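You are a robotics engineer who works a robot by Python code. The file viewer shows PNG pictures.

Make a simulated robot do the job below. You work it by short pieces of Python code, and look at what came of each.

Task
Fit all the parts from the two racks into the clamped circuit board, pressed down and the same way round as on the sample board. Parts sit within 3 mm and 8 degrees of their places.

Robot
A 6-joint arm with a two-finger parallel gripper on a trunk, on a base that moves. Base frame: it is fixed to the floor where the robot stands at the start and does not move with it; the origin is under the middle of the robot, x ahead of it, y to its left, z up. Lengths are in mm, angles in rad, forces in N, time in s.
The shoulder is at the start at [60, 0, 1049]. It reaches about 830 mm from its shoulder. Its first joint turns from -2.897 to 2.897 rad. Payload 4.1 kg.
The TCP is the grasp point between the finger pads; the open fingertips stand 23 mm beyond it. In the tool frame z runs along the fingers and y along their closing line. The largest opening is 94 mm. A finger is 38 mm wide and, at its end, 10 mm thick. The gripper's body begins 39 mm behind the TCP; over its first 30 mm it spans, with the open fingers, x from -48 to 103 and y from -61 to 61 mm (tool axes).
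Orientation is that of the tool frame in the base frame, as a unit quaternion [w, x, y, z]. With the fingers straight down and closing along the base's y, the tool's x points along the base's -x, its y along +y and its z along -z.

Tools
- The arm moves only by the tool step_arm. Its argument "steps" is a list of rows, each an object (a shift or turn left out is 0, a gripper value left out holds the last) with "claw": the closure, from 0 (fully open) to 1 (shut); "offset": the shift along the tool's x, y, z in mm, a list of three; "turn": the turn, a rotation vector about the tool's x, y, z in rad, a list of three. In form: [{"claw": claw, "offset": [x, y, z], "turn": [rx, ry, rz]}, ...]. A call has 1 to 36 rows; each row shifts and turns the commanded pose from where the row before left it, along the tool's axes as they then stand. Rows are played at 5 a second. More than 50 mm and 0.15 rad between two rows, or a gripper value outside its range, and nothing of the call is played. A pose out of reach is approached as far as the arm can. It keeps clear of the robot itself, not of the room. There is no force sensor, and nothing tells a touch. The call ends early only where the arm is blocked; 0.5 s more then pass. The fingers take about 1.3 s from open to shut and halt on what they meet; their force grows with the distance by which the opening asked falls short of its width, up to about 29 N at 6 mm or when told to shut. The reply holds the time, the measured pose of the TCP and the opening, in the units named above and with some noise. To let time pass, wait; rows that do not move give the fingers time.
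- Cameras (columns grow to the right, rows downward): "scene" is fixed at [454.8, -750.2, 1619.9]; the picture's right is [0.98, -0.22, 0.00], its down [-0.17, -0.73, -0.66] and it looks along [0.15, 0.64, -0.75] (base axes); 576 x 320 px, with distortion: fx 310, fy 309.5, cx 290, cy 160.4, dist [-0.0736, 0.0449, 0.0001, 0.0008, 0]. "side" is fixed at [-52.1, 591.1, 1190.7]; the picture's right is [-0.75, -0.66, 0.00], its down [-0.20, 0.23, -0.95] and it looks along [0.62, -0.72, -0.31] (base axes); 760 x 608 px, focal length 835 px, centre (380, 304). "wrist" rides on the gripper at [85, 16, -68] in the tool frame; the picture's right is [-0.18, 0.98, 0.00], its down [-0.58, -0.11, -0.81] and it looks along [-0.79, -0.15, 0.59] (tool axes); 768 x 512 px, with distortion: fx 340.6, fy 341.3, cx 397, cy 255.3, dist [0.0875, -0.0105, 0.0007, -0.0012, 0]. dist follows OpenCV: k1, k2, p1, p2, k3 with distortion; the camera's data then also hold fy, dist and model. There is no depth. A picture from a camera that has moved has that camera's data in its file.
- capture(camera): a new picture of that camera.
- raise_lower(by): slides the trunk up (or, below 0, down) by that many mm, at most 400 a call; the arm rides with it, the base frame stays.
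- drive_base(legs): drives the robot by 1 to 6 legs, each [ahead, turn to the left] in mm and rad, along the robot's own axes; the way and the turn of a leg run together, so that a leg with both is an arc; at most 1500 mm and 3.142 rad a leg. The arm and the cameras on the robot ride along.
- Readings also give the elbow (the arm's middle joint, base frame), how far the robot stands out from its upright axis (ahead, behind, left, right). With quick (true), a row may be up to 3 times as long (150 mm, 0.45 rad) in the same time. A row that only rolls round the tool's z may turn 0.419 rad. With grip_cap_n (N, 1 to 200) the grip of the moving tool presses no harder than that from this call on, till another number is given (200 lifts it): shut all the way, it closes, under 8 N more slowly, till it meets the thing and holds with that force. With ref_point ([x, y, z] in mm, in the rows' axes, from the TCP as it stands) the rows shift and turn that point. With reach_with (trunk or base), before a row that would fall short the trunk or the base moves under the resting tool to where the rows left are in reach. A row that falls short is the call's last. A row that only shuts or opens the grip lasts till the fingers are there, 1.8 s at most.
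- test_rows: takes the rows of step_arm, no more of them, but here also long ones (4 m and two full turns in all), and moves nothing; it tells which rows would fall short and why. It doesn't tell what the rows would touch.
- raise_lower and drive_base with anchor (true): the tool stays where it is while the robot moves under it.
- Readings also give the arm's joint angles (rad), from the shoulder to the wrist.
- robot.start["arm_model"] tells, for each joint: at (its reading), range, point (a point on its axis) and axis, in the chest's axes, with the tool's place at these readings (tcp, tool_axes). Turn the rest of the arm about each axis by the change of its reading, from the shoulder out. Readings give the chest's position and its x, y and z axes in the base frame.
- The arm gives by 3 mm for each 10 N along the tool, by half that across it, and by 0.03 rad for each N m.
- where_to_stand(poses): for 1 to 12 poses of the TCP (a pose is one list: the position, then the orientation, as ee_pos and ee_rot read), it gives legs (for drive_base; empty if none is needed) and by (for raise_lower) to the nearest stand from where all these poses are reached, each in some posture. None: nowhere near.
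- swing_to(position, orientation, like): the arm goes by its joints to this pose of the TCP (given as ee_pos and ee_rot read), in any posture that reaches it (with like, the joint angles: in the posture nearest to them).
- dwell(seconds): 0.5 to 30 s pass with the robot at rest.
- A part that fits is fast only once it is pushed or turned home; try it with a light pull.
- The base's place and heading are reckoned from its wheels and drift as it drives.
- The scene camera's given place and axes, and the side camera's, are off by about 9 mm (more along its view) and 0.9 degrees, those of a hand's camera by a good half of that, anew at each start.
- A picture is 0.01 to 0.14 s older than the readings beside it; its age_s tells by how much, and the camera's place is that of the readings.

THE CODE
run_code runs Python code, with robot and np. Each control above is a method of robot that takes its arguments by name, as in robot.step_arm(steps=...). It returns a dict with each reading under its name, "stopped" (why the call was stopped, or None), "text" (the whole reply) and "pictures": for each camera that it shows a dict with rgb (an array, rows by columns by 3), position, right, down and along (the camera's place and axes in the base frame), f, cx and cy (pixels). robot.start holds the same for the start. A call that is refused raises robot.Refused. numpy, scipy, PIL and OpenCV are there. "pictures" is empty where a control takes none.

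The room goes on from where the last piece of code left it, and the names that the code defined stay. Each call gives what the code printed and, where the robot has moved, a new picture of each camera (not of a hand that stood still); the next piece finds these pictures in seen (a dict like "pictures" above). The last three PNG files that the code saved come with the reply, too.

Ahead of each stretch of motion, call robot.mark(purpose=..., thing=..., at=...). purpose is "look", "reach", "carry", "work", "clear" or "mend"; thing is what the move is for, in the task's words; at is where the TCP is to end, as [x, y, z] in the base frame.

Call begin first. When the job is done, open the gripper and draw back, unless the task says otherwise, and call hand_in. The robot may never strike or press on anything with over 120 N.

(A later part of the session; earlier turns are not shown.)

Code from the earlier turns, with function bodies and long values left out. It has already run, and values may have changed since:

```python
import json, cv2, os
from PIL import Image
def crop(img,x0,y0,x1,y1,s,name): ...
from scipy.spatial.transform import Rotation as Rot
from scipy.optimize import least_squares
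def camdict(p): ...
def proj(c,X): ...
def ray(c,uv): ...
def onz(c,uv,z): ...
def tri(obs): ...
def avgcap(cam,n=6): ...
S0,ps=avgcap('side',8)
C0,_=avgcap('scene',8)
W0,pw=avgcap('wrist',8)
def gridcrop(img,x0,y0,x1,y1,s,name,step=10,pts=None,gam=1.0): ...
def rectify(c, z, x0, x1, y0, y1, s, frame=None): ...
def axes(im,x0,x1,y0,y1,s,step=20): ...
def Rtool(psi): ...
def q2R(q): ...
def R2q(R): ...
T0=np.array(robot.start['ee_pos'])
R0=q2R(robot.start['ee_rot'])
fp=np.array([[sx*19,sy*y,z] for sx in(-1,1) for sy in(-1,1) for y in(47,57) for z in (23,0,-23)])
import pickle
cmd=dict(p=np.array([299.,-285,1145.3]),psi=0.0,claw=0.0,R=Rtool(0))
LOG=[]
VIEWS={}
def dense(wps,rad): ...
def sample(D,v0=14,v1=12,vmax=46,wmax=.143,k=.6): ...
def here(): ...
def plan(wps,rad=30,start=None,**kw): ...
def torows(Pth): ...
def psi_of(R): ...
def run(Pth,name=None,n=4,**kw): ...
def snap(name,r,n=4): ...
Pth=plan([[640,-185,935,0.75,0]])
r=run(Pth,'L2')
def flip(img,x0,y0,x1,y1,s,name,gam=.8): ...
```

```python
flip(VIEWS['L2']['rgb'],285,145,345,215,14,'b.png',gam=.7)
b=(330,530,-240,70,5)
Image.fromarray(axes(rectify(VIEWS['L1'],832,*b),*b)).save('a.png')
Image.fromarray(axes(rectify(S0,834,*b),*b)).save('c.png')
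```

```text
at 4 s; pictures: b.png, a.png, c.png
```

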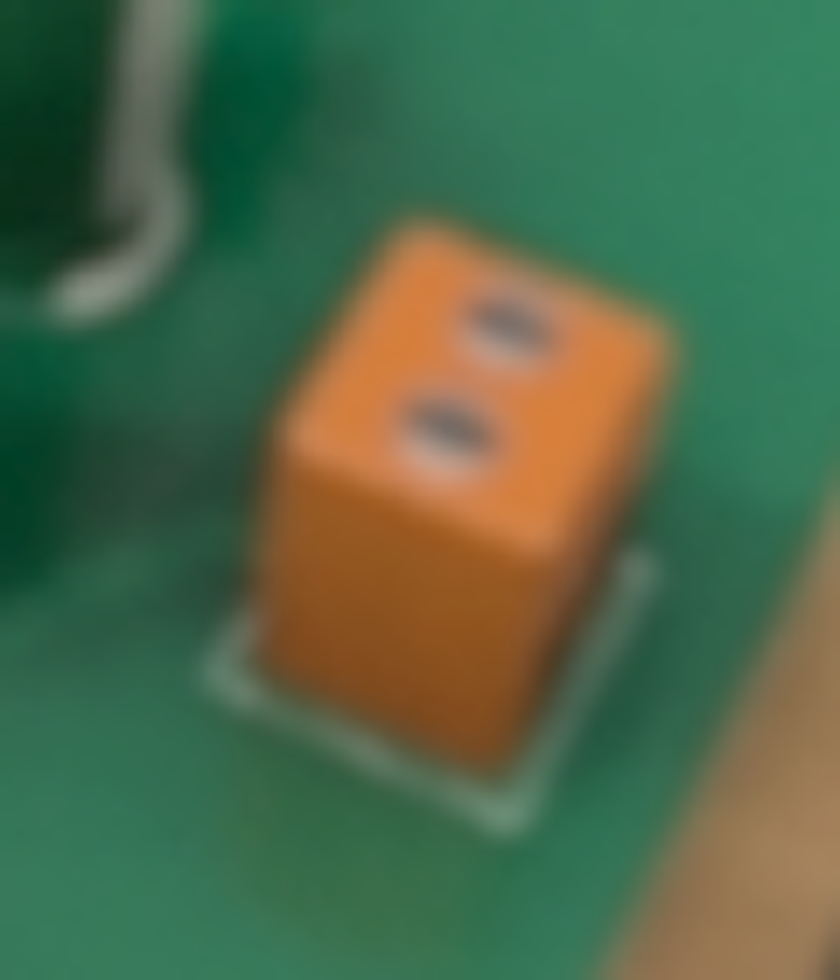

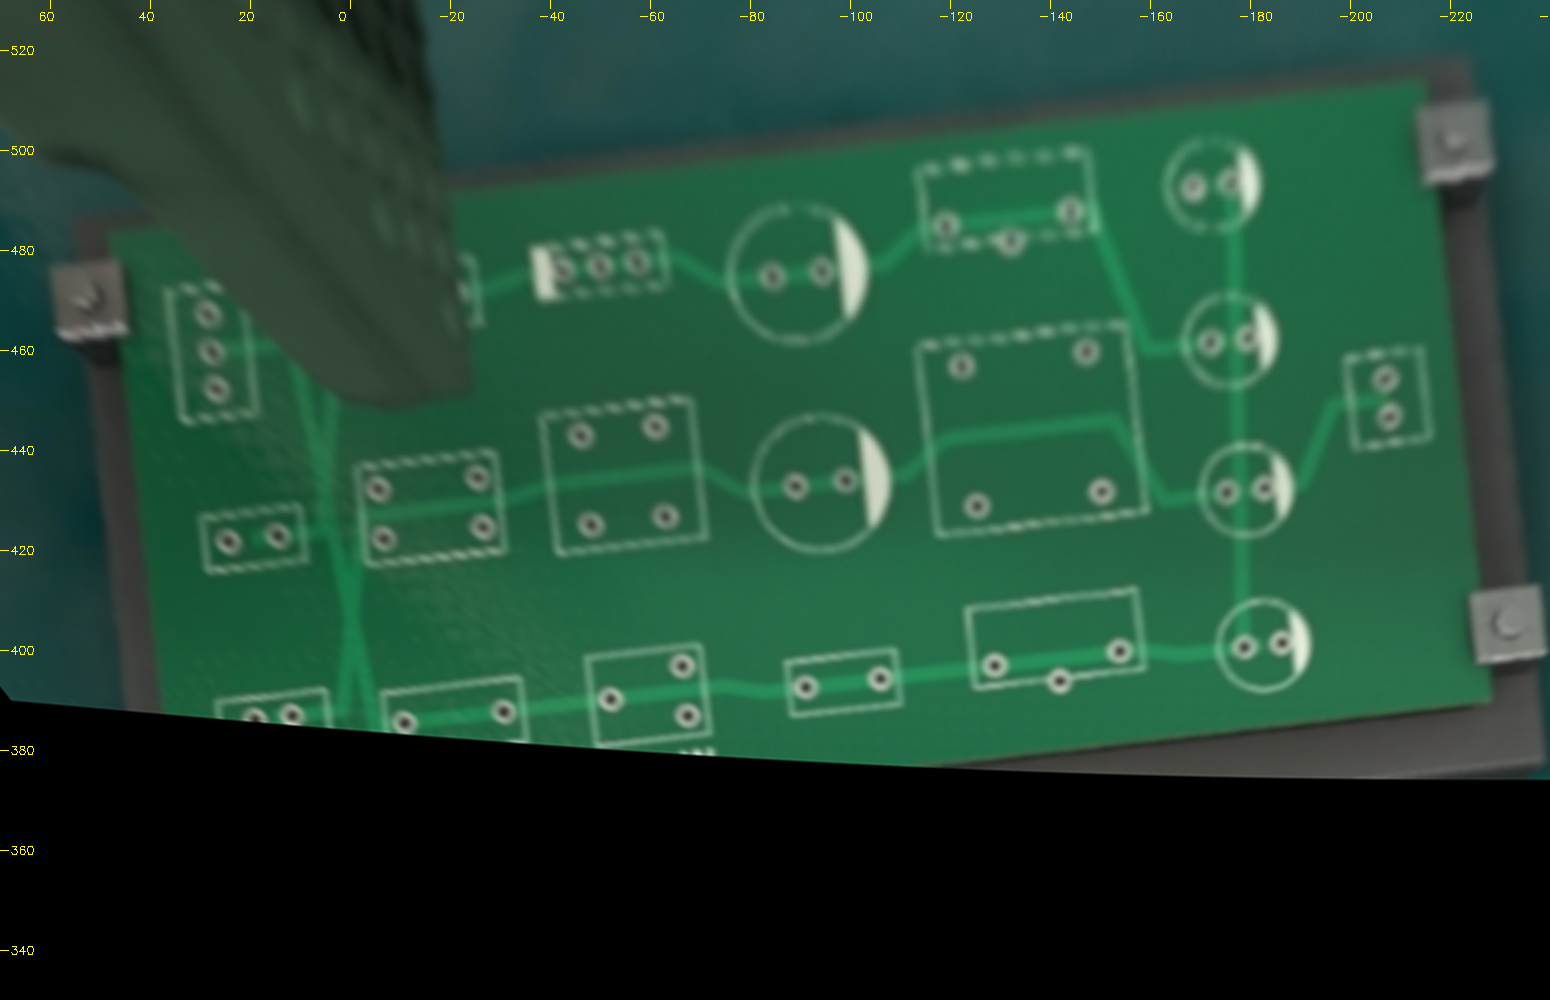

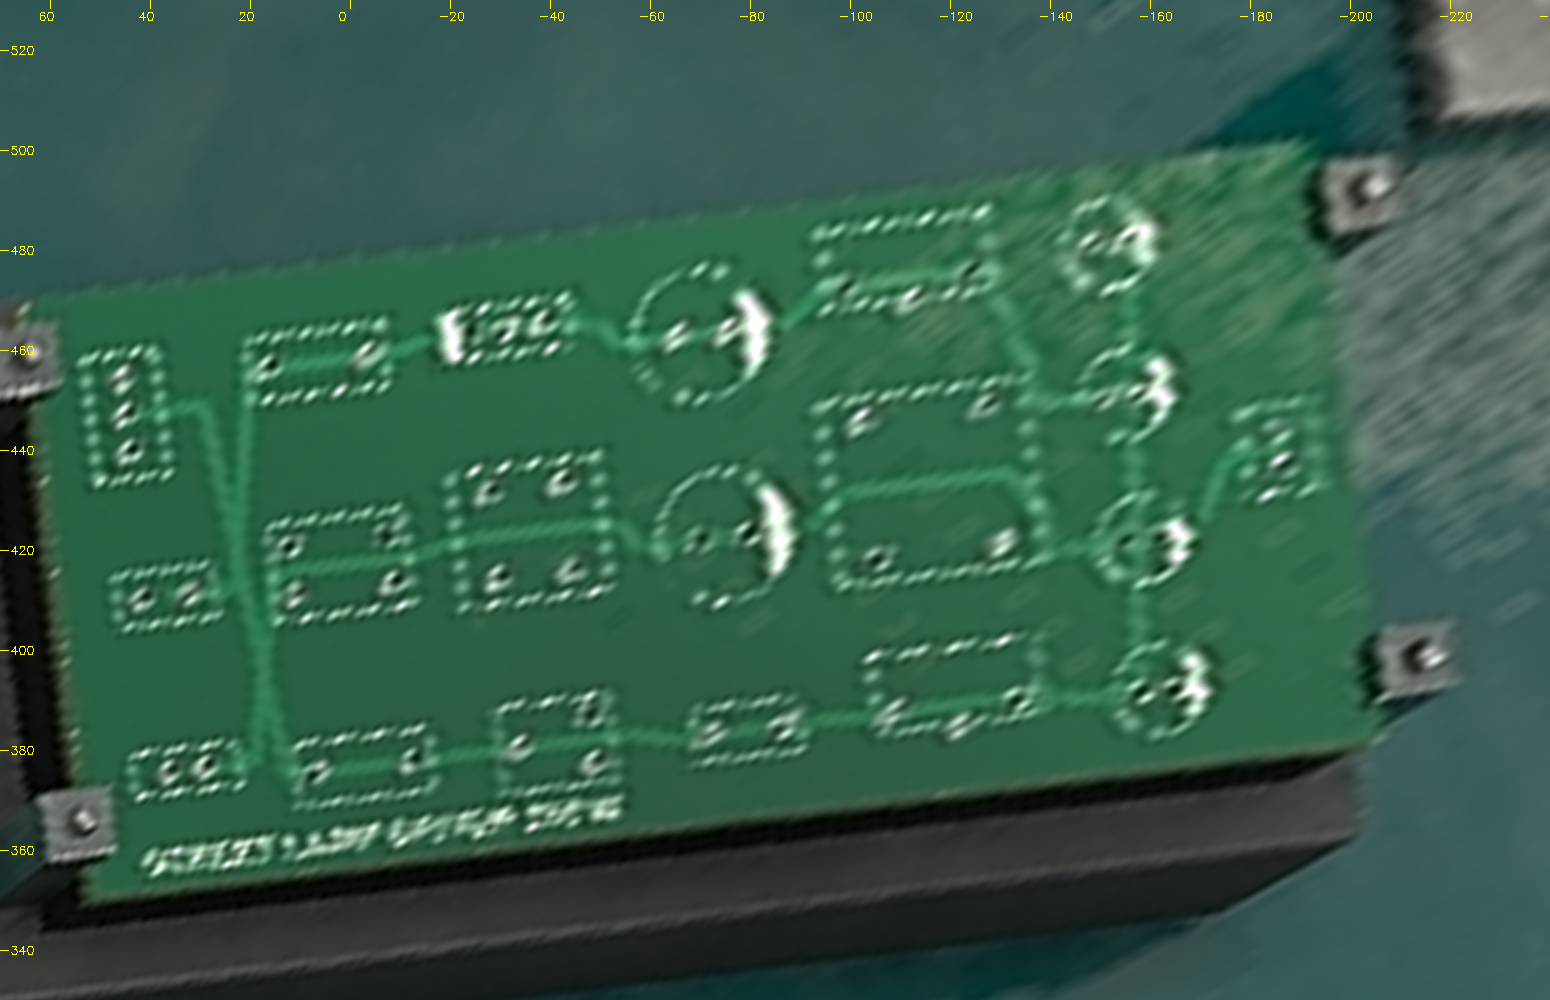

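```python
S1,_=avgcap('side',10)
def zoom(img,x0,y0,x1,y1,s,name,interp=cv2.INTER_NEAREST,gam=.8):
    sub=(255*(img[y0:y1,x0:x1]/255.)**gam).astype(np.uint8)
    Image.fromarray(cv2.resize(sub,None,fx=s,fy=s,interpolation=interp)).save(name)
zoom(S1['rgb'],310,300,346,338,24,'a.png')
zoom(C0['rgb'],315,165,345,192,30,'b.png')
zoom(S1['rgb'],145,510,200,565,16,'c.png')
```

```text
at 4 s; pictures: a.png, b.png, c.png
```

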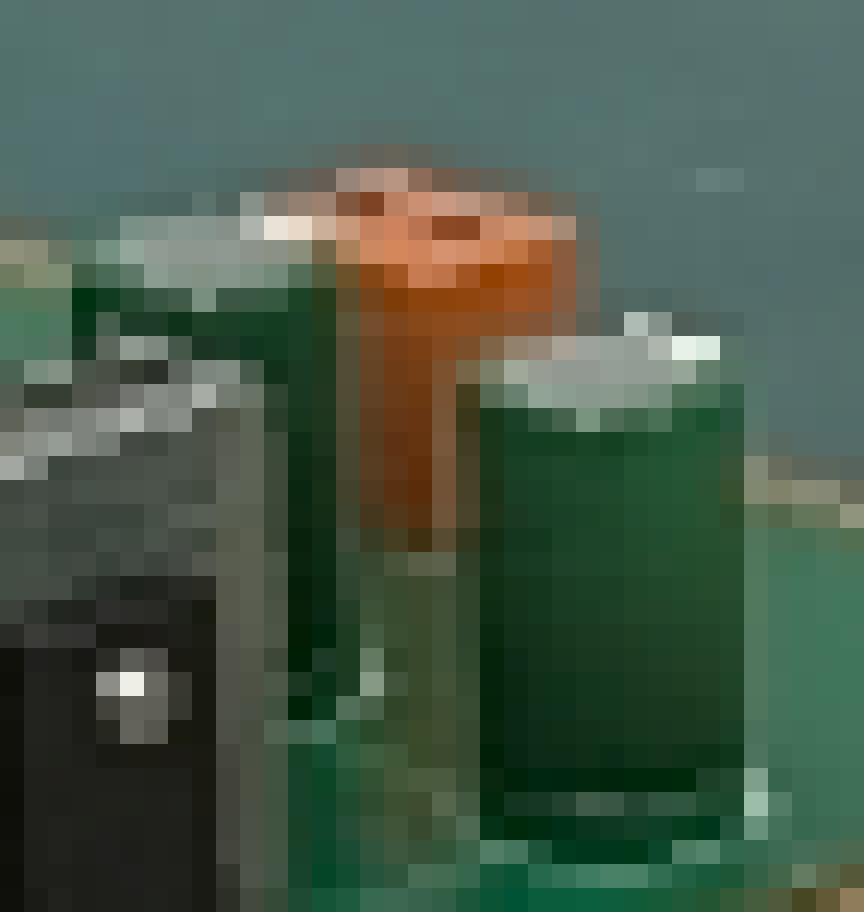

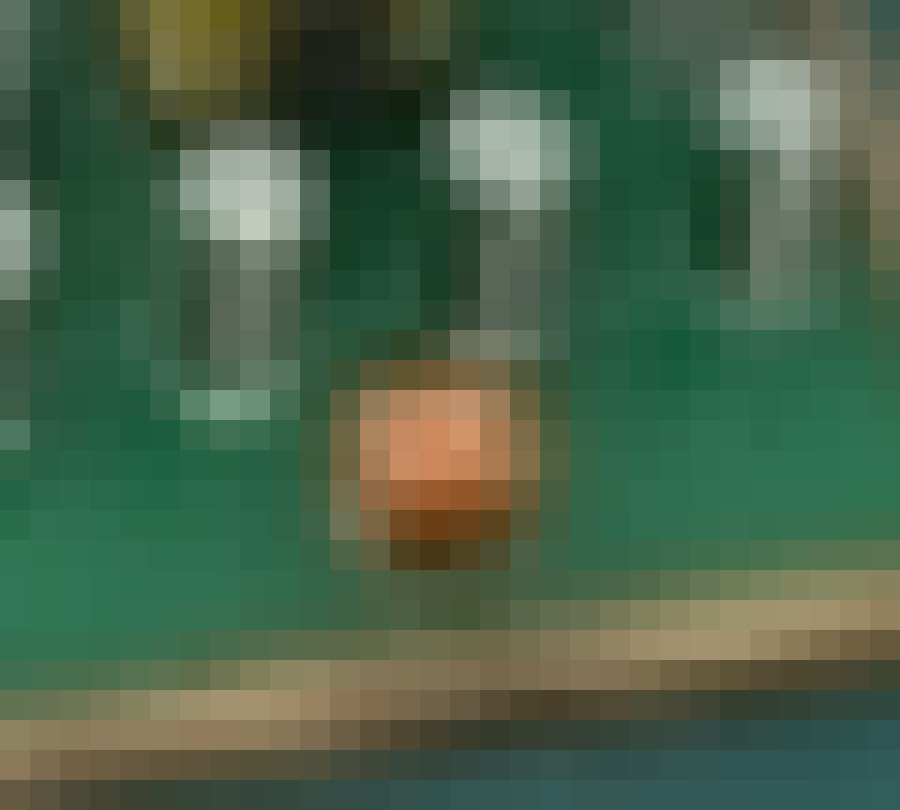

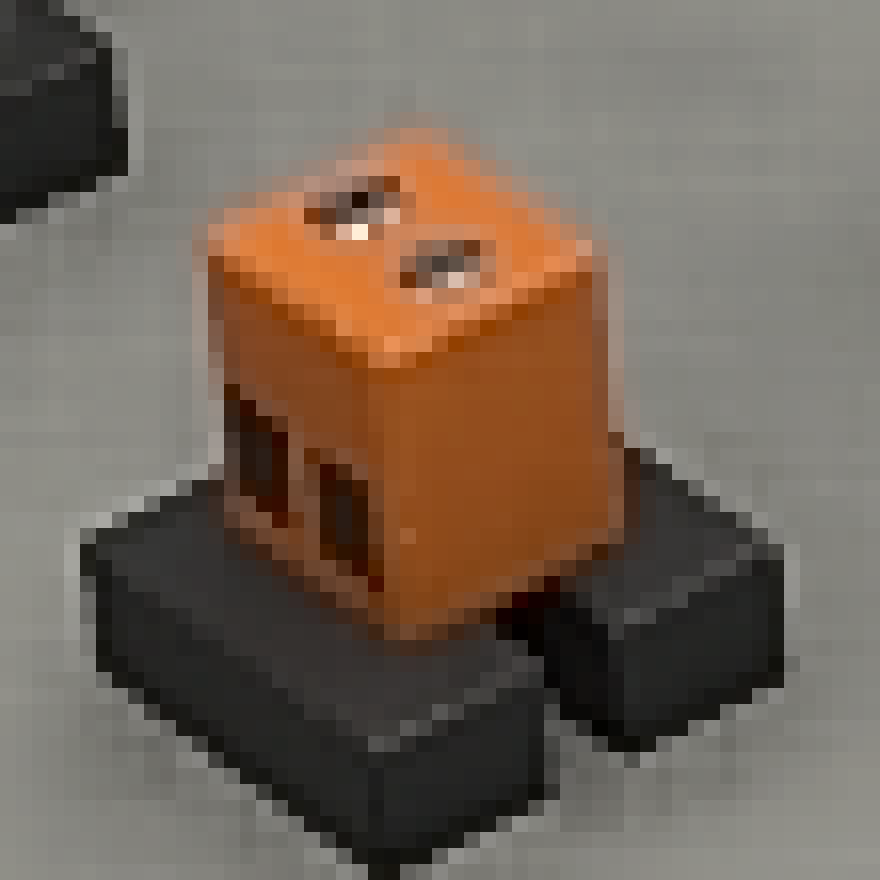

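```python
Pth=plan([[626,-172,932,1.52,0]])
robot.mark(purpose='look',thing='orange terminal on the sample board',at=[626,-172,932])
r=run(Pth,'L3')
flip(VIEWS['L3']['rgb'],60,0,420,260,4,'a.png')
```

```text
rows 6 t 5.6 cmd [ 626.   -172.    932.      1.52    0.  ] err [ 0.9  0.5 -1.5] rot err deg [0.   0.   0.16] gap 94.0 stopped None
at 6 s; pictures: scene, wrist, side, a.png
```

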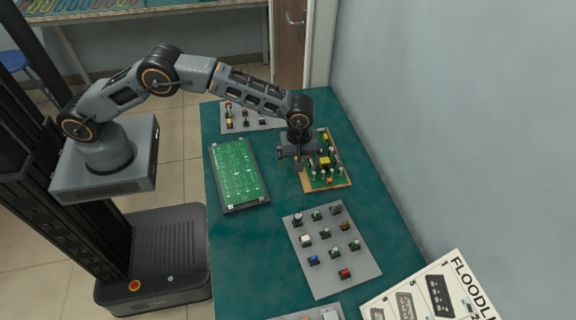

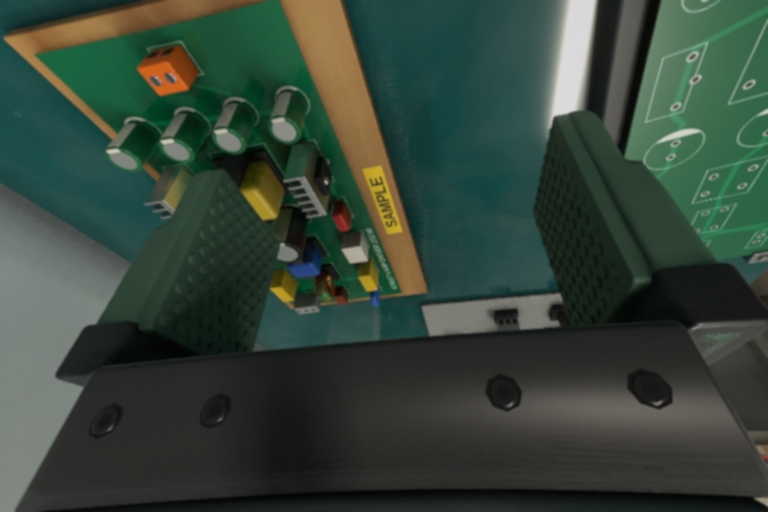

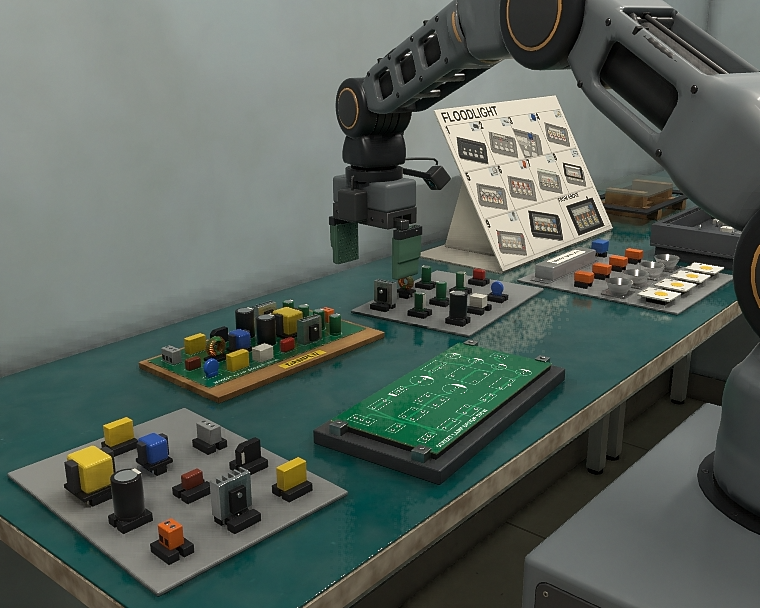

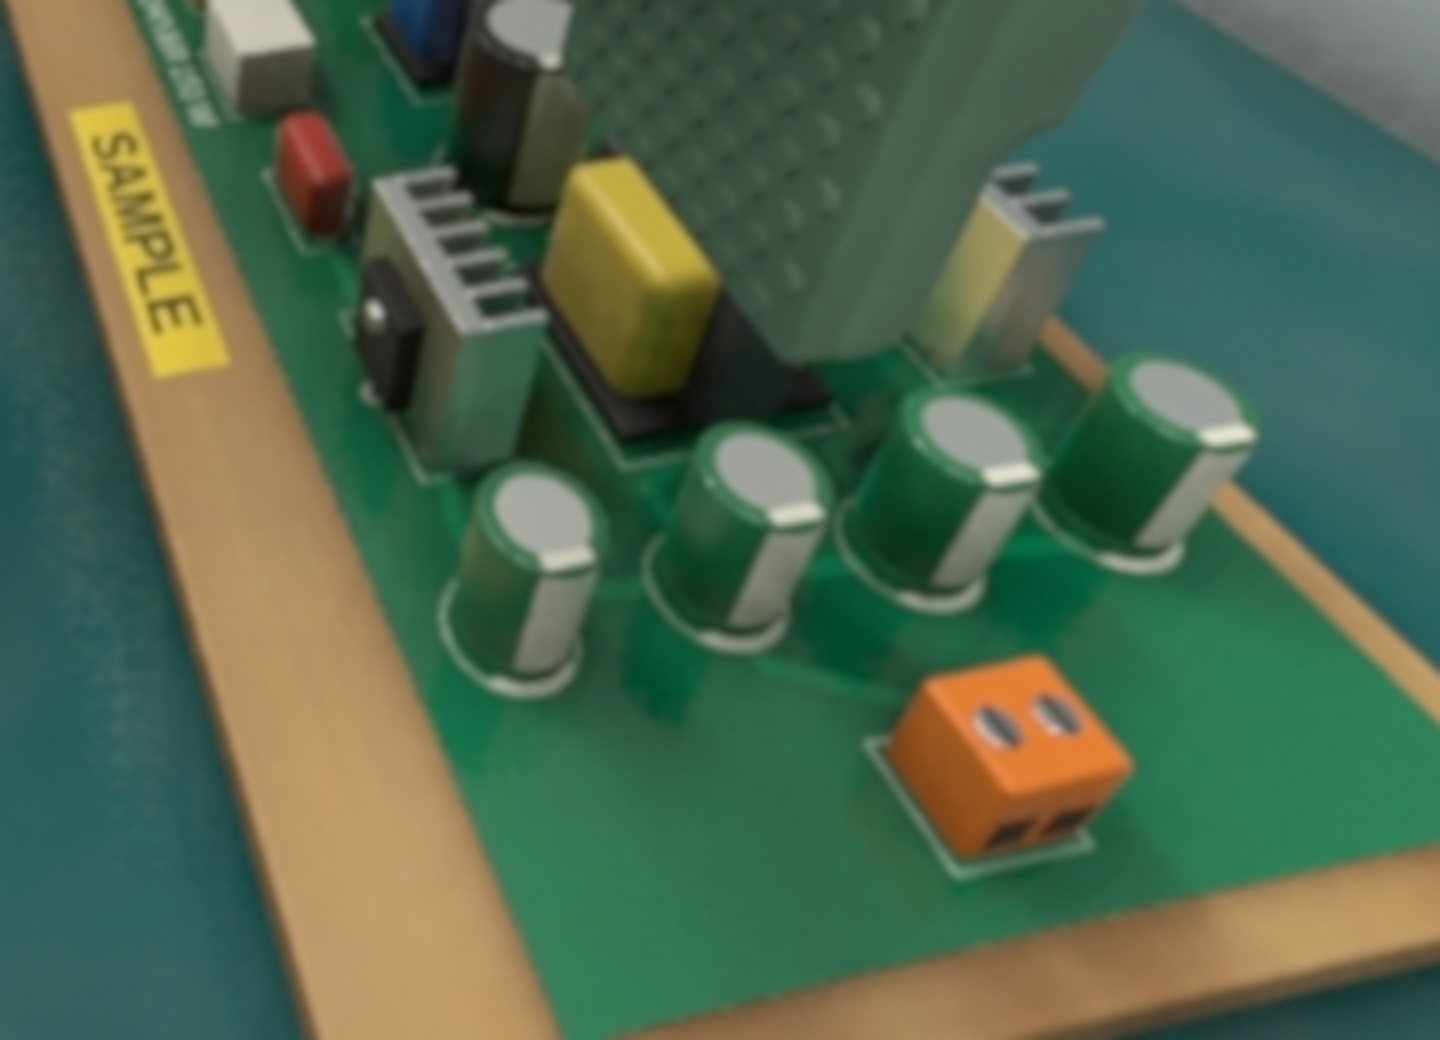

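```python
print(r['pictures']['wrist']['position'],VIEWS['L3']['C'],r['ee_pos'],r['ee_rot'])
for k,c in VIEWS.items(): print(k,np.round(c['Rt'].T@(c['C']-c['T']),2),np.round(np.degrees(Rot.from_matrix(c['R']@c['Rt']@(W0['R']@R0).T).as_rotvec()),3))
padpx=dict(grey=[(208,314),(212,351),(216,389)],yfar=[(360,303),(460,292)],bridge=[(562,270),(600,266),(638,263)],capfar=[(772,276),(822,271)],
hsfar=[(946,226),(1011,241),(1071,212)],g4=[(1193,187),(1231,183)],g3=[(1211,342),(1248,338)],g2=[(1227,492),(1265,488)],g1=[(1244,647),(1282,643)],
orange=[(1385,378),(1389,416)],fuse=[(228,541),(278,536)],toroid=[(378,488),(478,477),(384,538),(483,527)],blue=[(581,435),(655,426),(591,525),(666,516)],
capmid=[(796,486),(846,480)],trafo=[(961,366),(1086,352),(977,506),(1102,491)],var=[(254,720),(292,716)],ynear=[(404,722),(504,711)],relay=[(611,699),(682,666),(688,715)],red=[(806,687),(880,679)],hsnear=[(995,665),(1060,681),(1120,651)])
PN=[(k,i) for k in padpx for i in range(len(padpx[k]))]
PW=np.array([[530-padpx[k][i][1]/5,70-padpx[k][i][0]/5,832] for k,i in PN])
def Rz(a): return Rot.from_euler('z',a).as_matrix()
# masks of the hand in the wrist picture (open fingers)
handmask=np.zeros((512,768),np.uint8)
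cv2.fillPoly(handmask,[np.array([(0,512),(50,370),(90,320),(150,225),(193,168),(226,165),(283,243),(256,345),(568,325),(530,215),(550,112),(598,106),(628,152),(648,157),(716,258),(745,260),(768,300),(768,512)])],1)
def ringT(s,blur):
    g=np.arange(-int(3*s),int(3*s)+1)/s; rr=np.hypot(*np.meshgrid(g,g))
    t=np.where(rr<1.05,.1,np.where(rr<2.1,1.,0.)).astype(np.float32)
    return cv2.GaussianBlur(t,(0,0),blur*s)
def findpad(c,X,rng=2.5,s=8):
    g=np.arange(-int((3+rng)*s),int((3+rng)*s)+1)/s
    A,B=np.meshgrid(g,g,indexing='ij'); Pw=X+np.stack([A,B,0*A],-1)
    if ((X-c['C'])@c['R'][2])<20: return None
    Yc=(X-c['C'])@c['R'].T
    if np.hypot(Yc[0],Yc[1])>1.5*Yc[2]: return None
    uv=proj(c,Pw).astype(np.float32); u0=proj(c,X); H,Wd=c['rgb'].shape[:2]
    if not(5<u0[0]<Wd-6 and 5<u0[1]<H-6): return None
    im=cv2.remap(c['rgb'][...,0].astype(np.float32),uv[...,0],uv[...,1],cv2.INTER_CUBIC,borderMode=cv2.BORDER_REPLICATE)
    mmpx=np.linalg.norm(X-c['C'])/c['fx']
    m=cv2.matchTemplate(im,ringT(s,min(1.0,max(.25,.9*mmpx))),cv2.TM_CCOEFF_NORMED)
    i,j=np.unravel_index(m.argmax(),m.shape)
    if i in(0,m.shape[0]-1) or j in(0,m.shape[1]-1): return None
    di=.5*(m[i-1,j]-m[i+1,j])/(m[i-1,j]-2*m[i,j]+m[i+1,j]); dj=.5*(m[i,j-1]-m[i,j+1])/(m[i,j-1]-2*m[i,j]+m[i,j+1])
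    d=np.array([(i+di-(m.shape[0]-1)/2)/s,(j+dj-(m.shape[1]-1)/2)/s,0])
    return X+d,proj(c,X+d),m[i,j]
for nm in['L1','W0','L3']:
    c=VIEWS[nm]; print(nm)
    out=[]
    for (k,i),X in zip(PN,PW):
        f=findpad(c,X,3)
        if f: out.append('%s%d %.1f %.1f (%.2f)'%(k,i,*(f[0]-X)[:2],f[2]))
    print('; '.join(out))
b=(330,530,-240,70,5)
Image.fromarray(axes(rectify(VIEWS['L3'],832,*b),*b)).save('a.png')
b=(610,810,-230,90,4.5)
Image.fromarray(axes(rectify(VIEWS['L3'],818,*b),*b)).save('b.png')
Image.fromarray(axes(rectify(VIEWS['L2'],818,*b),*b)).save('c.png')
```

```text
Traceback (most recent call last):
  File "code11", line 2, in <module>
    print(r['pictures']['wrist']['position'],VIEWS['L3']['C'],r['ee_pos'],r['ee_rot'])
          ~~~~~~~~~~~~~^^^^^^^^^
KeyError: 'wrist'
at 6 s; pictures: none, as the robot has not moved
```

```python
for k,c in VIEWS.items(): print(k,np.round(c['Rt'].T@(c['C']-c['T']),2),np.round(np.degrees(Rot.from_matrix(c['R']@c['Rt']@(W0['R']@R0).T).as_rotvec()),3))
padpx=dict(grey=[(208,314),(212,351),(216,389)],yfar=[(360,303),(460,292)],bridge=[(562,270),(600,266),(638,263)],capfar=[(772,276),(822,271)],
hsfar=[(946,226),(1011,241),(1071,212)],g4=[(1193,187),(1231,183)],g3=[(1211,342),(1248,338)],g2=[(1227,492),(1265,488)],g1=[(1244,647),(1282,643)],
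orange=[(1385,378),(1389,416)],fuse=[(228,541),(278,536)],toroid=[(378,488),(478,477),(384,538),(483,527)],blue=[(581,435),(655,426),(591,525),(666,516)],
capmid=[(796,486),(846,480)],trafo=[(961,366),(1086,352),(977,506),(1102,491)],var=[(254,720),(292,716)],ynear=[(404,722),(504,711)],relay=[(611,699),(682,666),(688,715)],red=[(806,687),(880,679)],hsnear=[(995,665),(1060,681),(1120,651)])
PN=[(k,i) for k in padpx for i in range(len(padpx[k]))]
PW=np.array([[530-padpx[k][i][1]/5,70-padpx[k][i][0]/5,832] for k,i in PN])
def Rz(a): return Rot.from_euler('z',a).as_matrix()
handmask=np.zeros((512,768),np.uint8)
cv2.fillPoly(handmask,[np.array([(0,512),(50,370),(90,320),(150,225),(193,168),(226,165),(283,243),(256,345),(568,325),(530,215),(550,112),(598,106),(628,152),(648,157),(716,258),(745,260),(768,300),(768,512)])],1)
def ringT(s,blur):
    g=np.arange(-int(3*s),int(3*s)+1)/s; rr=np.hypot(*np.meshgrid(g,g))
    t=np.where(rr<1.05,.1,np.where(rr<2.1,1.,0.)).astype(np.float32)
    return cv2.GaussianBlur(t,(0,0),blur*s)
def findpad(c,X,rng=2.5,s=8):
    g=np.arange(-int((3+rng)*s),int((3+rng)*s)+1)/s
    A,B=np.meshgrid(g,g,indexing='ij'); Pw=X+np.stack([A,B,0*A],-1)
    if ((X-c['C'])@c['R'][2])<20: return None
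    Yc=(X-c['C'])@c['R'].T
    if np.hypot(Yc[0],Yc[1])>1.5*Yc[2]: return None
    uv=proj(c,Pw).astype(np.float32); u0=proj(c,X); H,Wd=c['rgb'].shape[:2]
    if not(5<u0[0]<Wd-6 and 5<u0[1]<H-6): return None
    im=cv2.remap(c['rgb'][...,0].astype(np.float32),uv[...,0],uv[...,1],cv2.INTER_CUBIC,borderMode=cv2.BORDER_REPLICATE)
    mmpx=np.linalg.norm(X-c['C'])/c['fx']
    m=cv2.matchTemplate(im,ringT(s,min(.7,max(.25,.7*mmpx))),cv2.TM_CCOEFF_NORMED)
    i,j=np.unravel_index(m.argmax(),m.shape)
    if i in(0,m.shape[0]-1) or j in(0,m.shape[1]-1): return None
    di=.5*(m[i-1,j]-m[i+1,j])/(m[i-1,j]-2*m[i,j]+m[i+1,j]); dj=.5*(m[i,j-1]-m[i,j+1])/(m[i,j-1]-2*m[i,j]+m[i,j+1])
    d=np.array([(i+di-(m.shape[0]-1)/2)/s,(j+dj-(m.shape[1]-1)/2)/s,0])
    return X+d,proj(c,X+d),m[i,j]
for nm in['L1','W0','L3']:
    c=VIEWS[nm]; print(nm)
    out=[]
    for (k,i),X in zip(PN,PW):
        f=findpad(c,X,3)
        if f: out.append('%s%d %.1f %.1f (%.2f)'%(k,i,*(f[0]-X)[:2],f[2]))
    print('; '.join(out))
b=(330,530,-240,70,5)
Image.fromarray(axes(rectify(VIEWS['L3'],832,*b),*b)).save('a.png')
b=(610,810,-230,90,4.5)
Image.fromarray(axes(rectify(VIEWS['L3'],818,*b),*b)).save('b.png')
Image.fromarray(axes(rectify(VIEWS['L2'],818,*b),*b)).save('c.png')
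```

```text
W0 [ 85.36  16.36 -70.  ] [0. 0. 0.]
L1 [ 86.71  16.67 -69.55] [ 0.266  0.09  -0.047]
L2 [ 86.45  16.63 -69.29] [0.02  0.08  0.049]
L3 [ 86.42  17.07 -70.3 ] [ 0.109  0.079 -0.076]
L1
grey0 0.1 0.1 (0.90); grey1 -0.1 0.2 (0.89); grey2 -0.0 -0.1 (0.89); yfar1 0.2 -1.7 (0.77); bridge1 0.1 0.1 (0.91); bridge2 0.3 0.3 (0.91); capfar0 -0.0 0.0 (0.92); capfar1 -0.0 0.1 (0.83); hsfar0 0.2 0.0 (0.90); hsfar1 -0.1 0.3 (0.79); hsfar2 0.3 0.1 (0.90); g40 -0.2 -0.1 (0.93); g30 -0.1 0.1 (0.92); g20 0.0 -0.0 (0.94); g10 0.0 -0.0 (0.94); orange0 -0.1 -0.1 (0.94); orange1 0.1 -0.1 (0.92); fuse0 -0.2 -0.1 (0.91); fuse1 0.1 0.1 (0.88); toroid0 -0.1 0.0 (0.91); toroid1 -0.1 0.1 (0.92); toroid2 -0.0 0.1 (0.91); toroid3 -0.0 0.0 (0.93); blue0 -0.1 0.1 (0.93); blue1 0.0 -0.0 (0.95); blue2 0.1 0.0 (0.92); blue3 -0.1 0.1 (0.92); capmid0 0.0 0.1 (0.92); capmid1 0.0 0.3 (0.90); trafo0 0.1 -0.1 (0.93); trafo1 0.1 -0.0 (0.94); trafo2 0.1 0.0 (0.94); trafo3 -0.0 0.1 (0.95); ynear1 -0.1 0.1 (0.90); relay0 -0.0 0.1 (0.92); relay1 0.1 -0.0 (0.91); relay2 -0.1 0.1 (0.93); red0 0.0 0.2 (0.90); red1 0.1 0.0 (0.91); hsnear0 -0.0 0.1 (0.93); hsnear1 0.1 0.1 (0.89); hsnear2 0.0 0.2 (0.93)
W0
grey0 -1.7 -1.3 (0.90); grey1 -1.8 -1.5 (0.91); grey2 -1.6 -1.4 (0.89); yfar0 -2.0 -0.6 (0.83); yfar1 -2.0 -0.6 (0.85); bridge0 -1.4 2.8 (0.75); bridge1 -1.2 -0.5 (0.91); bridge2 -0.7 -0.3 (0.88); capfar0 -1.7 -0.4 (0.91); capfar1 -1.0 0.4 (0.62); hsfar1 -1.0 0.2 (0.89); hsfar2 -1.5 0.2 (0.85); g40 -1.8 0.2 (0.93); g41 -0.9 -2.9 (0.78); g30 -1.0 0.0 (0.93); g20 -0.9 -0.1 (0.94); g10 -0.6 0.0 (0.93); orange0 -1.3 0.6 (0.91); orange1 -0.7 0.4 (0.93); fuse0 -1.6 -1.5 (0.86); fuse1 -1.2 -1.1 (0.87); toroid0 -1.3 -1.1 (0.90); toroid1 -1.5 -1.1 (0.88); toroid2 -1.5 -1.1 (0.82); toroid3 -1.2 -1.1 (0.86); blue0 -1.5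 -0.8 (0.89); blue1 -1.4 -0.7 (0.92); blue2 -1.3 -0.7 (0.90); blue3 -1.5 -0.6 (0.92); capmid0 -1.1 -0.3 (0.92); capmid1 -1.1 0.3 (0.69); trafo0 -1.2 -0.2 (0.92); trafo1 -0.9 -0.0 (0.90); trafo2 -1.2 -0.3 (0.92); trafo3 -0.9 -0.0 (0.91); relay1 -1.0 -0.8 (0.79); red0 -0.7 -0.0 (0.81); red1 -0.6 -0.5 (0.88); hsnear0 -1.0 -0.1 (0.88); hsnear1 -0.6 -0.1 (0.91); hsnear2 -0.5 -0.1 (0.89)
L3
grey0 1.2 0.2 (0.45); yfar1 0.1 2.5 (0.40); bridge1 2.7 -1.0 (0.37); bridge2 2.1 2.7 (0.40); capfar0 1.6 1.2 (0.49); capfar1 -1.3 -1.8 (0.05); hsfar0 2.0 -1.6 (0.18); hsfar1 -0.0 -1.2 (0.06); hsfar2 2.0 0.6 (0.31); toroid0 -0.4 2.8 (0.53); toroid1 1.9 2.5 (0.62); toroid2 -2.2 0.2 (0.56); blue1 -1.9 -0.4 (0.53)
at 6 s; pictures: a.png, b.png, c.png
```

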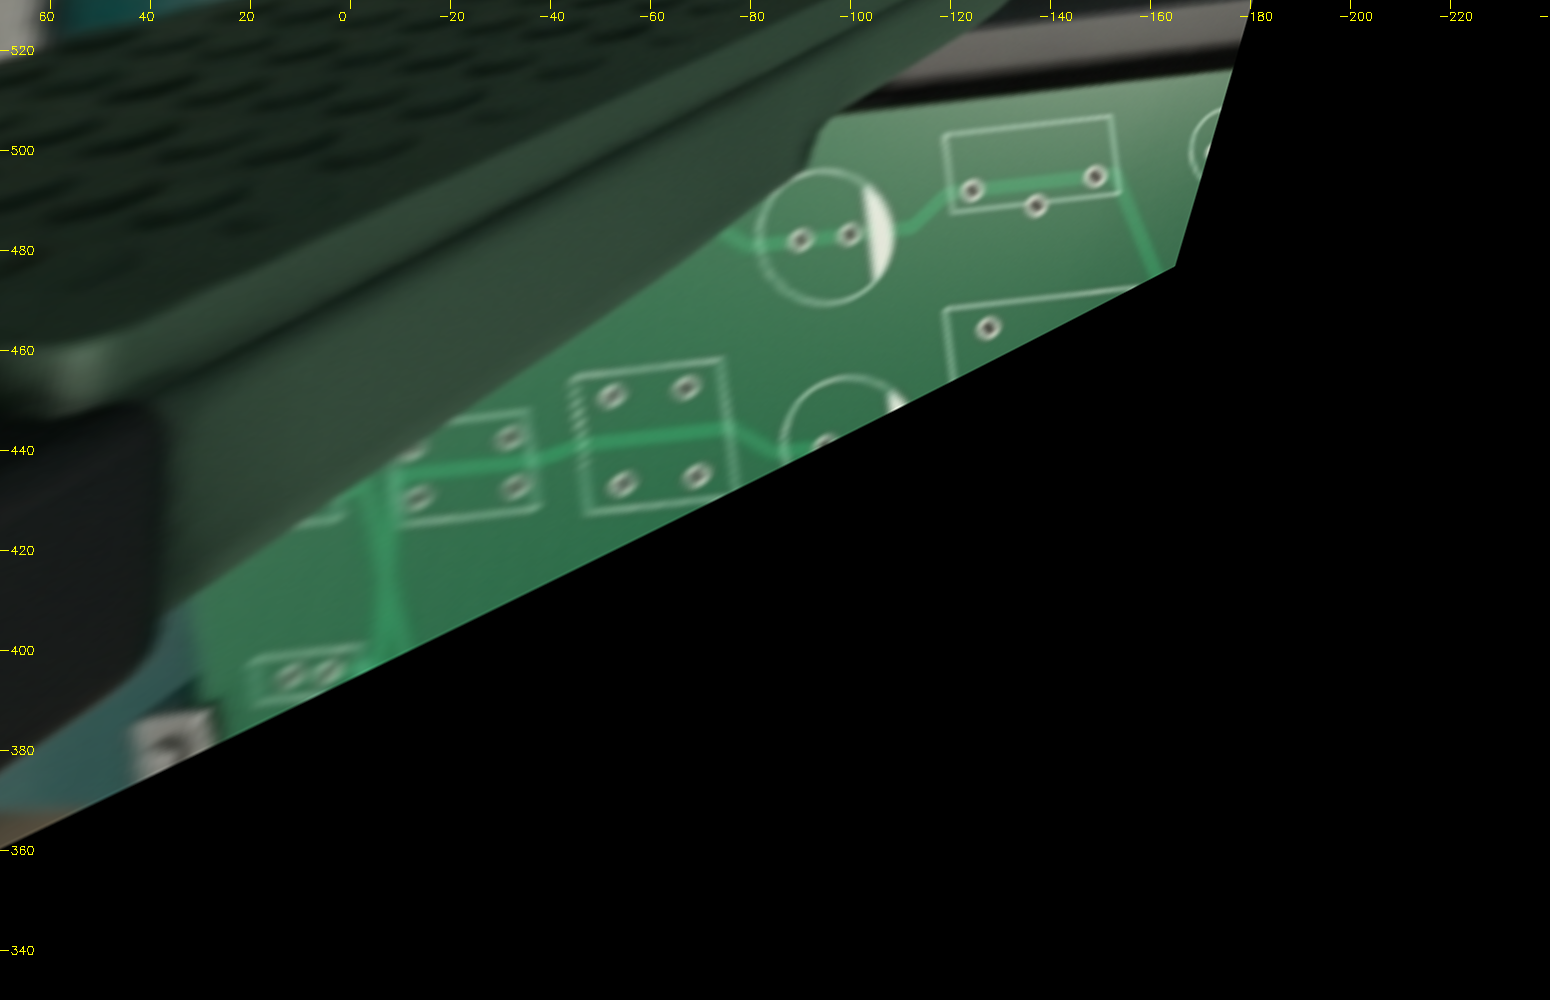

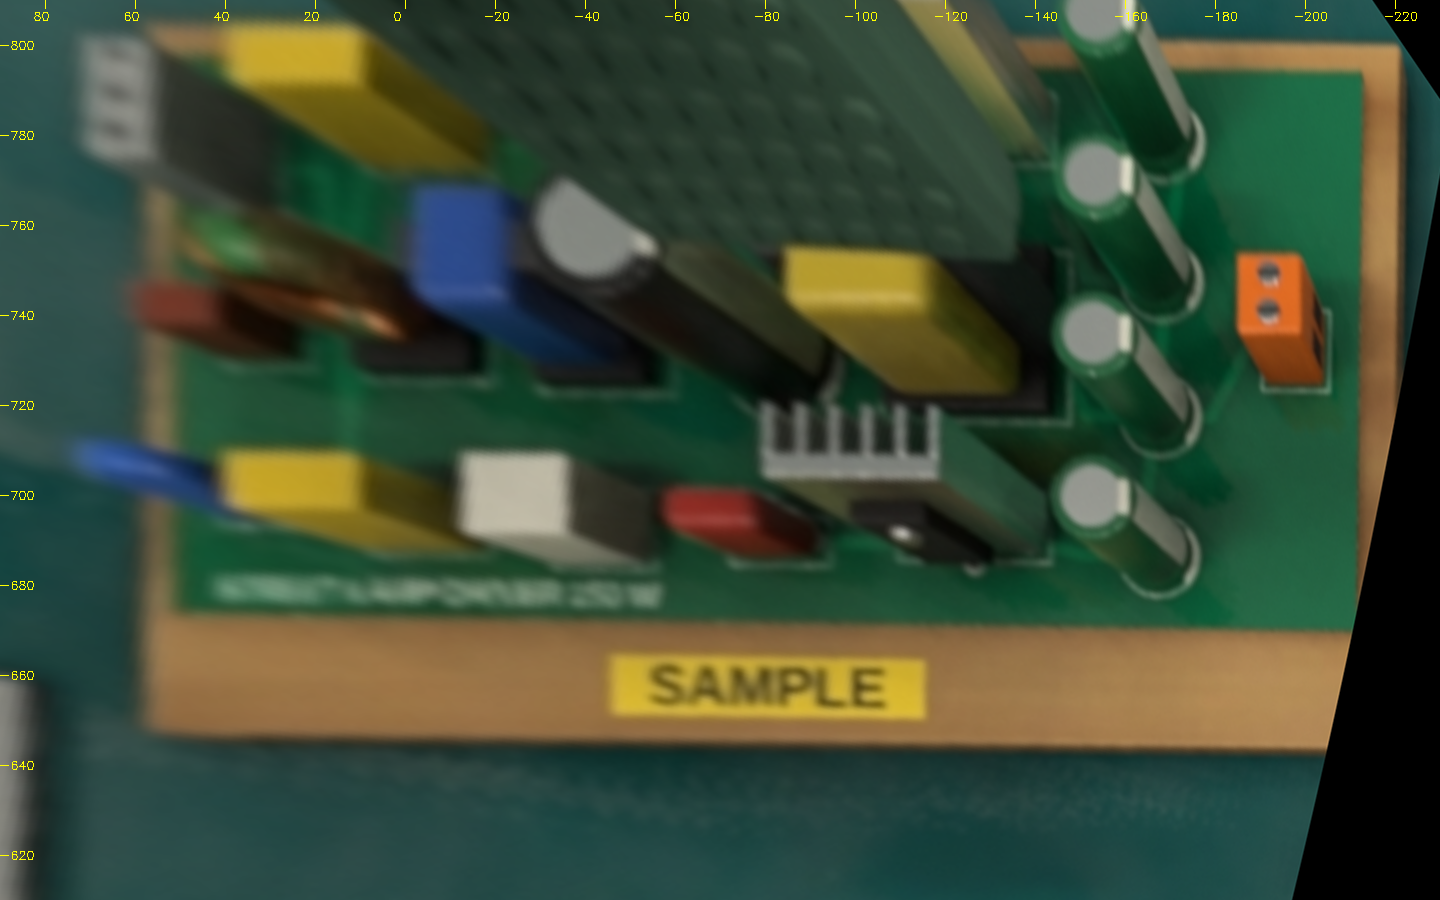

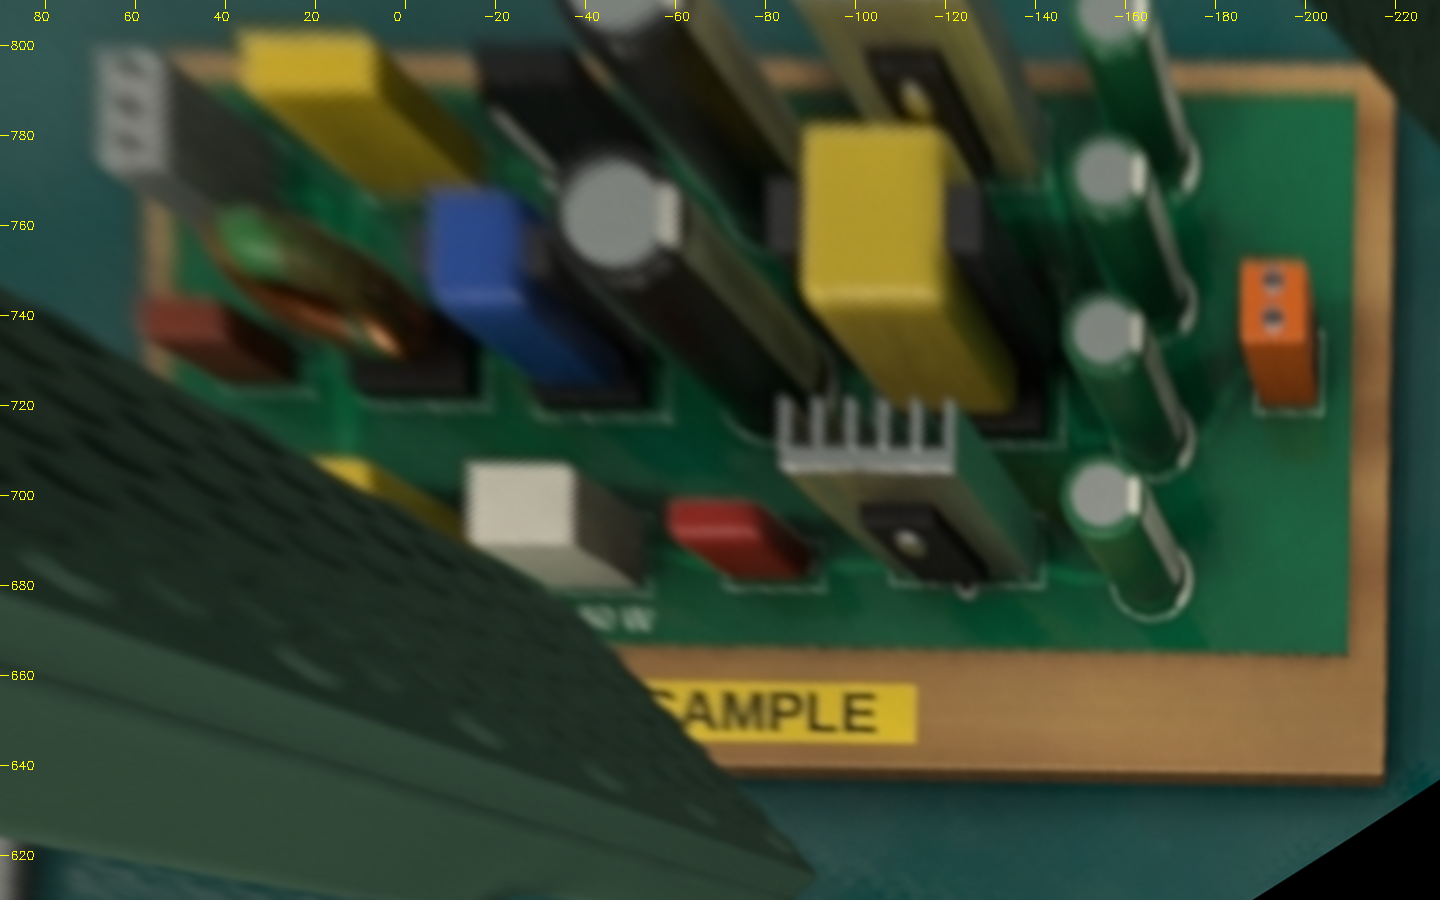

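```python
OBS={}  # point name -> {view: uv}
def addobs(pt,view,uv,sig=.4): OBS.setdefault(pt,{})[view]=(np.array(uv,float),sig)
for nm,sh,th in[('L1',[0,0,0],.85),('W0',[-1.2,-.5,0],.84),('L3',[7.5,-5.5,0],.8)]:
    c=VIEWS[nm]
    for (k,i),X in zip(PN,PW):
        f=findpad(c,X+sh,2.2)
        if f and f[2]>th and not handmask[int(f[1][1]),int(f[1][0])] and not(i==1 and k[:3]=='cap' or i==1 and k in('g1','g2','g3','g4') or (k,i)==('bridge',0)): addobs('%s%d'%(k,i),nm,f[1],.25)
def fromrect(nm,X,Y,z,x1,y1,s): return proj(VIEWS[nm],np.array([x1-Y/s,y1-X/s,z]))
ties={'s_fr':[(1363,73),(1356,96)],'s_l1':[(926,660),(916,685)],'s_l2':[(926,719),(916,743)],'s_o1':[(1268,274),(1273,281)],'s_o2':[(1268,311),(1273,318)],
's_g1':[(1090,495),(1102,494)],'s_g2':[(1092,332),(1105,331)],'s_g3':[(1094,172),(1108,171)],'s_oo1':[(1329,390),(1323,413)],'s_oo2':[(1262,390),(1255,413)],'s_hp':[(974,568),(967,591)],
's_r1':[(460,452),(466,463)],'s_r2':[(568,453),(573,464)],'s_t':[(1069,422),(1062,443)],'s_b':[(675,394),(672,419)]}
for k,(a,b_) in ties.items():
    addobs(k,'L3',fromrect('L3',*a,818,810,90,4.5),.6); addobs(k,'L2',fromrect('L2',*b_,818,810,90,4.5),.6)
padnames=['%s%d'%ki for ki in PN]
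PT={n:X.copy() for n,X in zip(padnames,PW)}
MOUNT=np.zeros(6); DV={}; ZB=832.
def wcam(nm,mount=None,dv=None):
    c=VIEWS[nm]; m=MOUNT if mount is None else mount; d=DV.get(nm,np.zeros(6)) if dv is None else dv
    R=Rot.from_rotvec(m[3:]).as_matrix()@c['R']; C=c['C']+c['R'].T@m[:3]
    Rd=Rot.from_rotvec(d[3:]).as_matrix(); T=c['T']
    o=dict(c); o['R']=R@Rd.T; o['C']=T+Rd@(C-T)+d[:3]; return o
def bundle(extra=None,verbose=True,sp=.4,sr=.0012):
    global MOUNT,ZB
    vs=sorted({v for o in OBS.values() for v in o}); pts=[p for p in OBS if len(OBS[p])>1 or p in padnames]
    for p in pts:
        if p not in PT: PT[p]=tri([(wcam(v),o[0]) for v,o in OBS[p].items()])[0]
    isp=np.array([p in padnames for p in pts])
    byv={v:([i for i,p in enumerate(pts) if v in OBS[p]]) for v in vs}
    uv={v:np.array([OBS[pts[i]][v][0] for i in byv[v]]) for v in vs}; sg={v:np.array([OBS[pts[i]][v][1] for i in byv[v]]) for v in vs}
    x0=np.r_[MOUNT,ZB,np.concatenate([DV.get(v,np.zeros(6)) for v in vs]),np.concatenate([PT[p] for p in pts])]
    nv=len(vs)
    def res(x,det=False):
        m=x[:6]; D=x[7:7+6*nv].reshape(-1,6); X=x[7+6*nv:].reshape(-1,3); out=[m[:3]/10,m[3:]/.015,(D/([sp]*3+[sr]*3)).ravel(),(X[isp,2]-x[6])/.02]
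        for v,d in zip(vs,D):
            if not byv[v]: continue
            e=proj(wcam(v,m,d),X[byv[v]])-uv[v]; out.append((e/sg[v][:,None]).ravel())
            if det: print(v,len(e),'rms px %.2f'%np.sqrt((e**2).mean()),'d',np.round(d[:3],2),np.round(np.degrees(d[3:]),2))
        if extra: out.append(extra(m))
        return np.concatenate(out)
    s=least_squares(res,x0,x_scale='jac',loss='soft_l1',f_scale=2.5)
    x=s.x; MOUNT=x[:6].copy(); ZB=x[6]
    for v,d in zip(vs,x[7:7+6*nv].reshape(-1,6)): DV[v]=d.copy()
    for p,X in zip(pts,x[7+6*nv:].reshape(-1,3)): PT[p]=X.copy()
    if verbose:
        res(x,True); cov=np.linalg.pinv(s.jac.T@s.jac); sd=np.sqrt(np.diag(cov))
        print('mount',np.round(MOUNT[:3],2),np.round(np.degrees(MOUNT[3:]),2),'sd',np.round(sd[:3],2),np.round(np.degrees(sd[3:6]),2),'ZB %.2f +- %.2f'%(ZB,sd[6]))
bundle()
M0=np.array([86.4,16.7,-69.7]); RCT=W0['R']@Rtool(0)
print('camera in tool',M0+RCT.T@MOUNT[:3])
d=lambda a,b:np.linalg.norm(PT[a]-PT[b])
print([round(d(a,b),2) for a,b in[('trafo0','trafo1'),('trafo0','trafo2'),('toroid0','toroid1'),('toroid0','toroid2'),('blue0','blue1'),('blue0','blue2'),('hsnear0','hsnear2'),('grey0','grey2'),('red0','red1')]])
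for k in ties: print(k,np.round(PT[k],1))
```

```text
L1 38 rms px 0.08 d [ 0.04  0.03 -0.39] [-0.05  0.02  0.07]
L2 15 rms px 0.09 d [-0.01 -0.01 -0.02] [-0.01 -0.    0.01]
L3 27 rms px 0.07 d [-0.   0.   0.3] [ 0.02  0.03 -0.04]
W0 32 rms px 0.10 d [-0.03 -0.03  0.1 ] [ 0.02 -0.01 -0.03]
mount [0.87 4.3  5.86] [-0.03 -0.31 -0.2 ] sd [0.96 8.28 6.17] [0.15 0.19 0.16] ZB 832.66 +- 10.32
camera in tool [ 79.09385143  16.22580723 -69.70313703]
[np.float64(25.06), np.float64(28.18), np.float64(20.09), np.float64(10.03), np.float64(15.06), np.float64(17.98), np.float64(25.09), np.float64(15.15), np.float64(15.0)]
s_fr [ 791.4 -205.5  819. ]
s_l1 [ 663.3 -106.7  816.3]
s_l2 [ 649.9 -107.4  817.3]
s_o1 [ 732.9 -191.3  837.7]
s_o2 [ 725.6 -191.3  837.7]
s_g1 [ 685.2 -160.7  845.8]
s_g2 [ 715.3 -161.5  846.5]
s_g3 [ 744.3 -162.4  847.3]
s_oo1 [ 721.1 -198.4  820.2]
s_oo2 [ 721.7 -183.4  819.4]
s_hp [ 682.5 -120.   819.5]
s_r1 [699.6 -26.5 834.3]
s_r2 [699.6 -48.1 834.1]
s_t [ 713.9 -141.7  820.8]
s_b [720.2 -54.9 820. ]
at 6 s; pictures: none, as the robot has not moved
```

```python
from scipy.ndimage import map_coordinates, gaussian_filter
def toolcam(m=None,rgb=None):
    m=MOUNT if m is None else m
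    return dict(R=Rot.from_rotvec(m[3:]).as_matrix()@RCT,C=M0+RCT.T@m[:3],fx=W0['fx'],fy=W0['fy'],cx=W0['cx'],cy=W0['cy'],dist=W0['dist'],rgb=rgb)
def edgepts(img,a,b,n=15,w=5):
    a=np.array(a,float); b=np.array(b,float); t=(b-a)/np.linalg.norm(b-a); nrm=np.array([-t[1],t[0]]); out=[]
    ss=np.arange(-w,w+.01,.1)
    for f in np.linspace(0,1,n):
        p=a+(b-a)*f; prof=0
        for o in(-1,0,1):
            q=p+o*t+ss[:,None]*nrm
            prof=prof+np.stack([map_coordinates(img[...,ch].astype(float),[q[:,1],q[:,0]],order=3) for ch in range(3)],1)
        g=np.linalg.norm(np.gradient(prof,axis=0),axis=1); i=g.argmax(); wt=np.where(abs(ss-ss[i])<1.5,g**2,0)
        out.append(p+nrm*(wt@ss/wt.sum()))
    return np.array(out)
im0=W0['rgb']; im2=VIEWS['L2']['rgb']; im1=VIEWS['L1']['rgb']
E={'far+':edgepts(im0,(557,285),(568,318),8),'far+b':edgepts(im1,(537,222),(543,243),5),'tip+':edgepts(im1,(536,200),(543,170),8),'far-':edgepts(im2,(277,255),(255,340),15),'tip-':edgepts(im2,(232,181),(274,236),12)}
tc=toolcam()
for k,e in E.items():
    d=ray(tc,e)
    if k[:3]=='far': v=d[:,1]/d[:,0]
    else: v=d[:,1]/d[:,2]
    print(k,np.round(v,4))
fp_=np.mean(np.r_[[d[1]/d[0] for d in ray(tc,np.r_[E['far+'],E['far+b']])]]); fm=np.mean([d[1]/d[0] for d in ray(tc,E['far-'])])
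tp=np.mean([d[1]/d[2] for d in ray(tc,E['tip+'])]); tm=np.mean([d[1]/d[2] for d in ray(tc,E['tip-'])])
dx=94/(fp_-fm); print('far edge dx',dx,'cam y',47-fp_*dx)
dz=94/(tp-tm); print('tip edge dz',dz,'cam y',47-tp*dz)
gridcrop(im2,40,150,320,390,5,'a.png',pts=np.r_[E['far-'],E['tip-']],gam=.6)
gridcrop(im1,500,90,768,340,5,'b.png',pts=np.r_[E['far+'],E['far+b'],E['tip+']],gam=.6)
```

```text
far+ [-0.3249 -0.3252 -0.3267 -0.3271 -0.3269 -0.3264 -0.324  -0.3266]
far+b [-0.3237 -0.3256 -0.3263 -0.3266 -0.3265]
tip+ [0.3727 0.3736 0.3741 0.3731 0.3743 0.372  0.3737 0.3718]
far- [0.6632 0.6637 0.6629 0.6635 0.6631 0.6635 0.6638 0.6636 0.6635 0.6641 0.6637 0.6635 0.664  0.664  0.6636]
tip- [-0.7596 -0.7601 -0.7605 -0.7602 -0.7604 -0.7604 -0.7617 -0.7623 -0.7538 -0.7393 -0.7613 -0.7617]
far edge dx -95.00109535140352 cam y 16.041114227468622
tip edge dz 83.06721620466028 cam y 16.001311645771665
at 6 s; pictures: a.png, b.png
```

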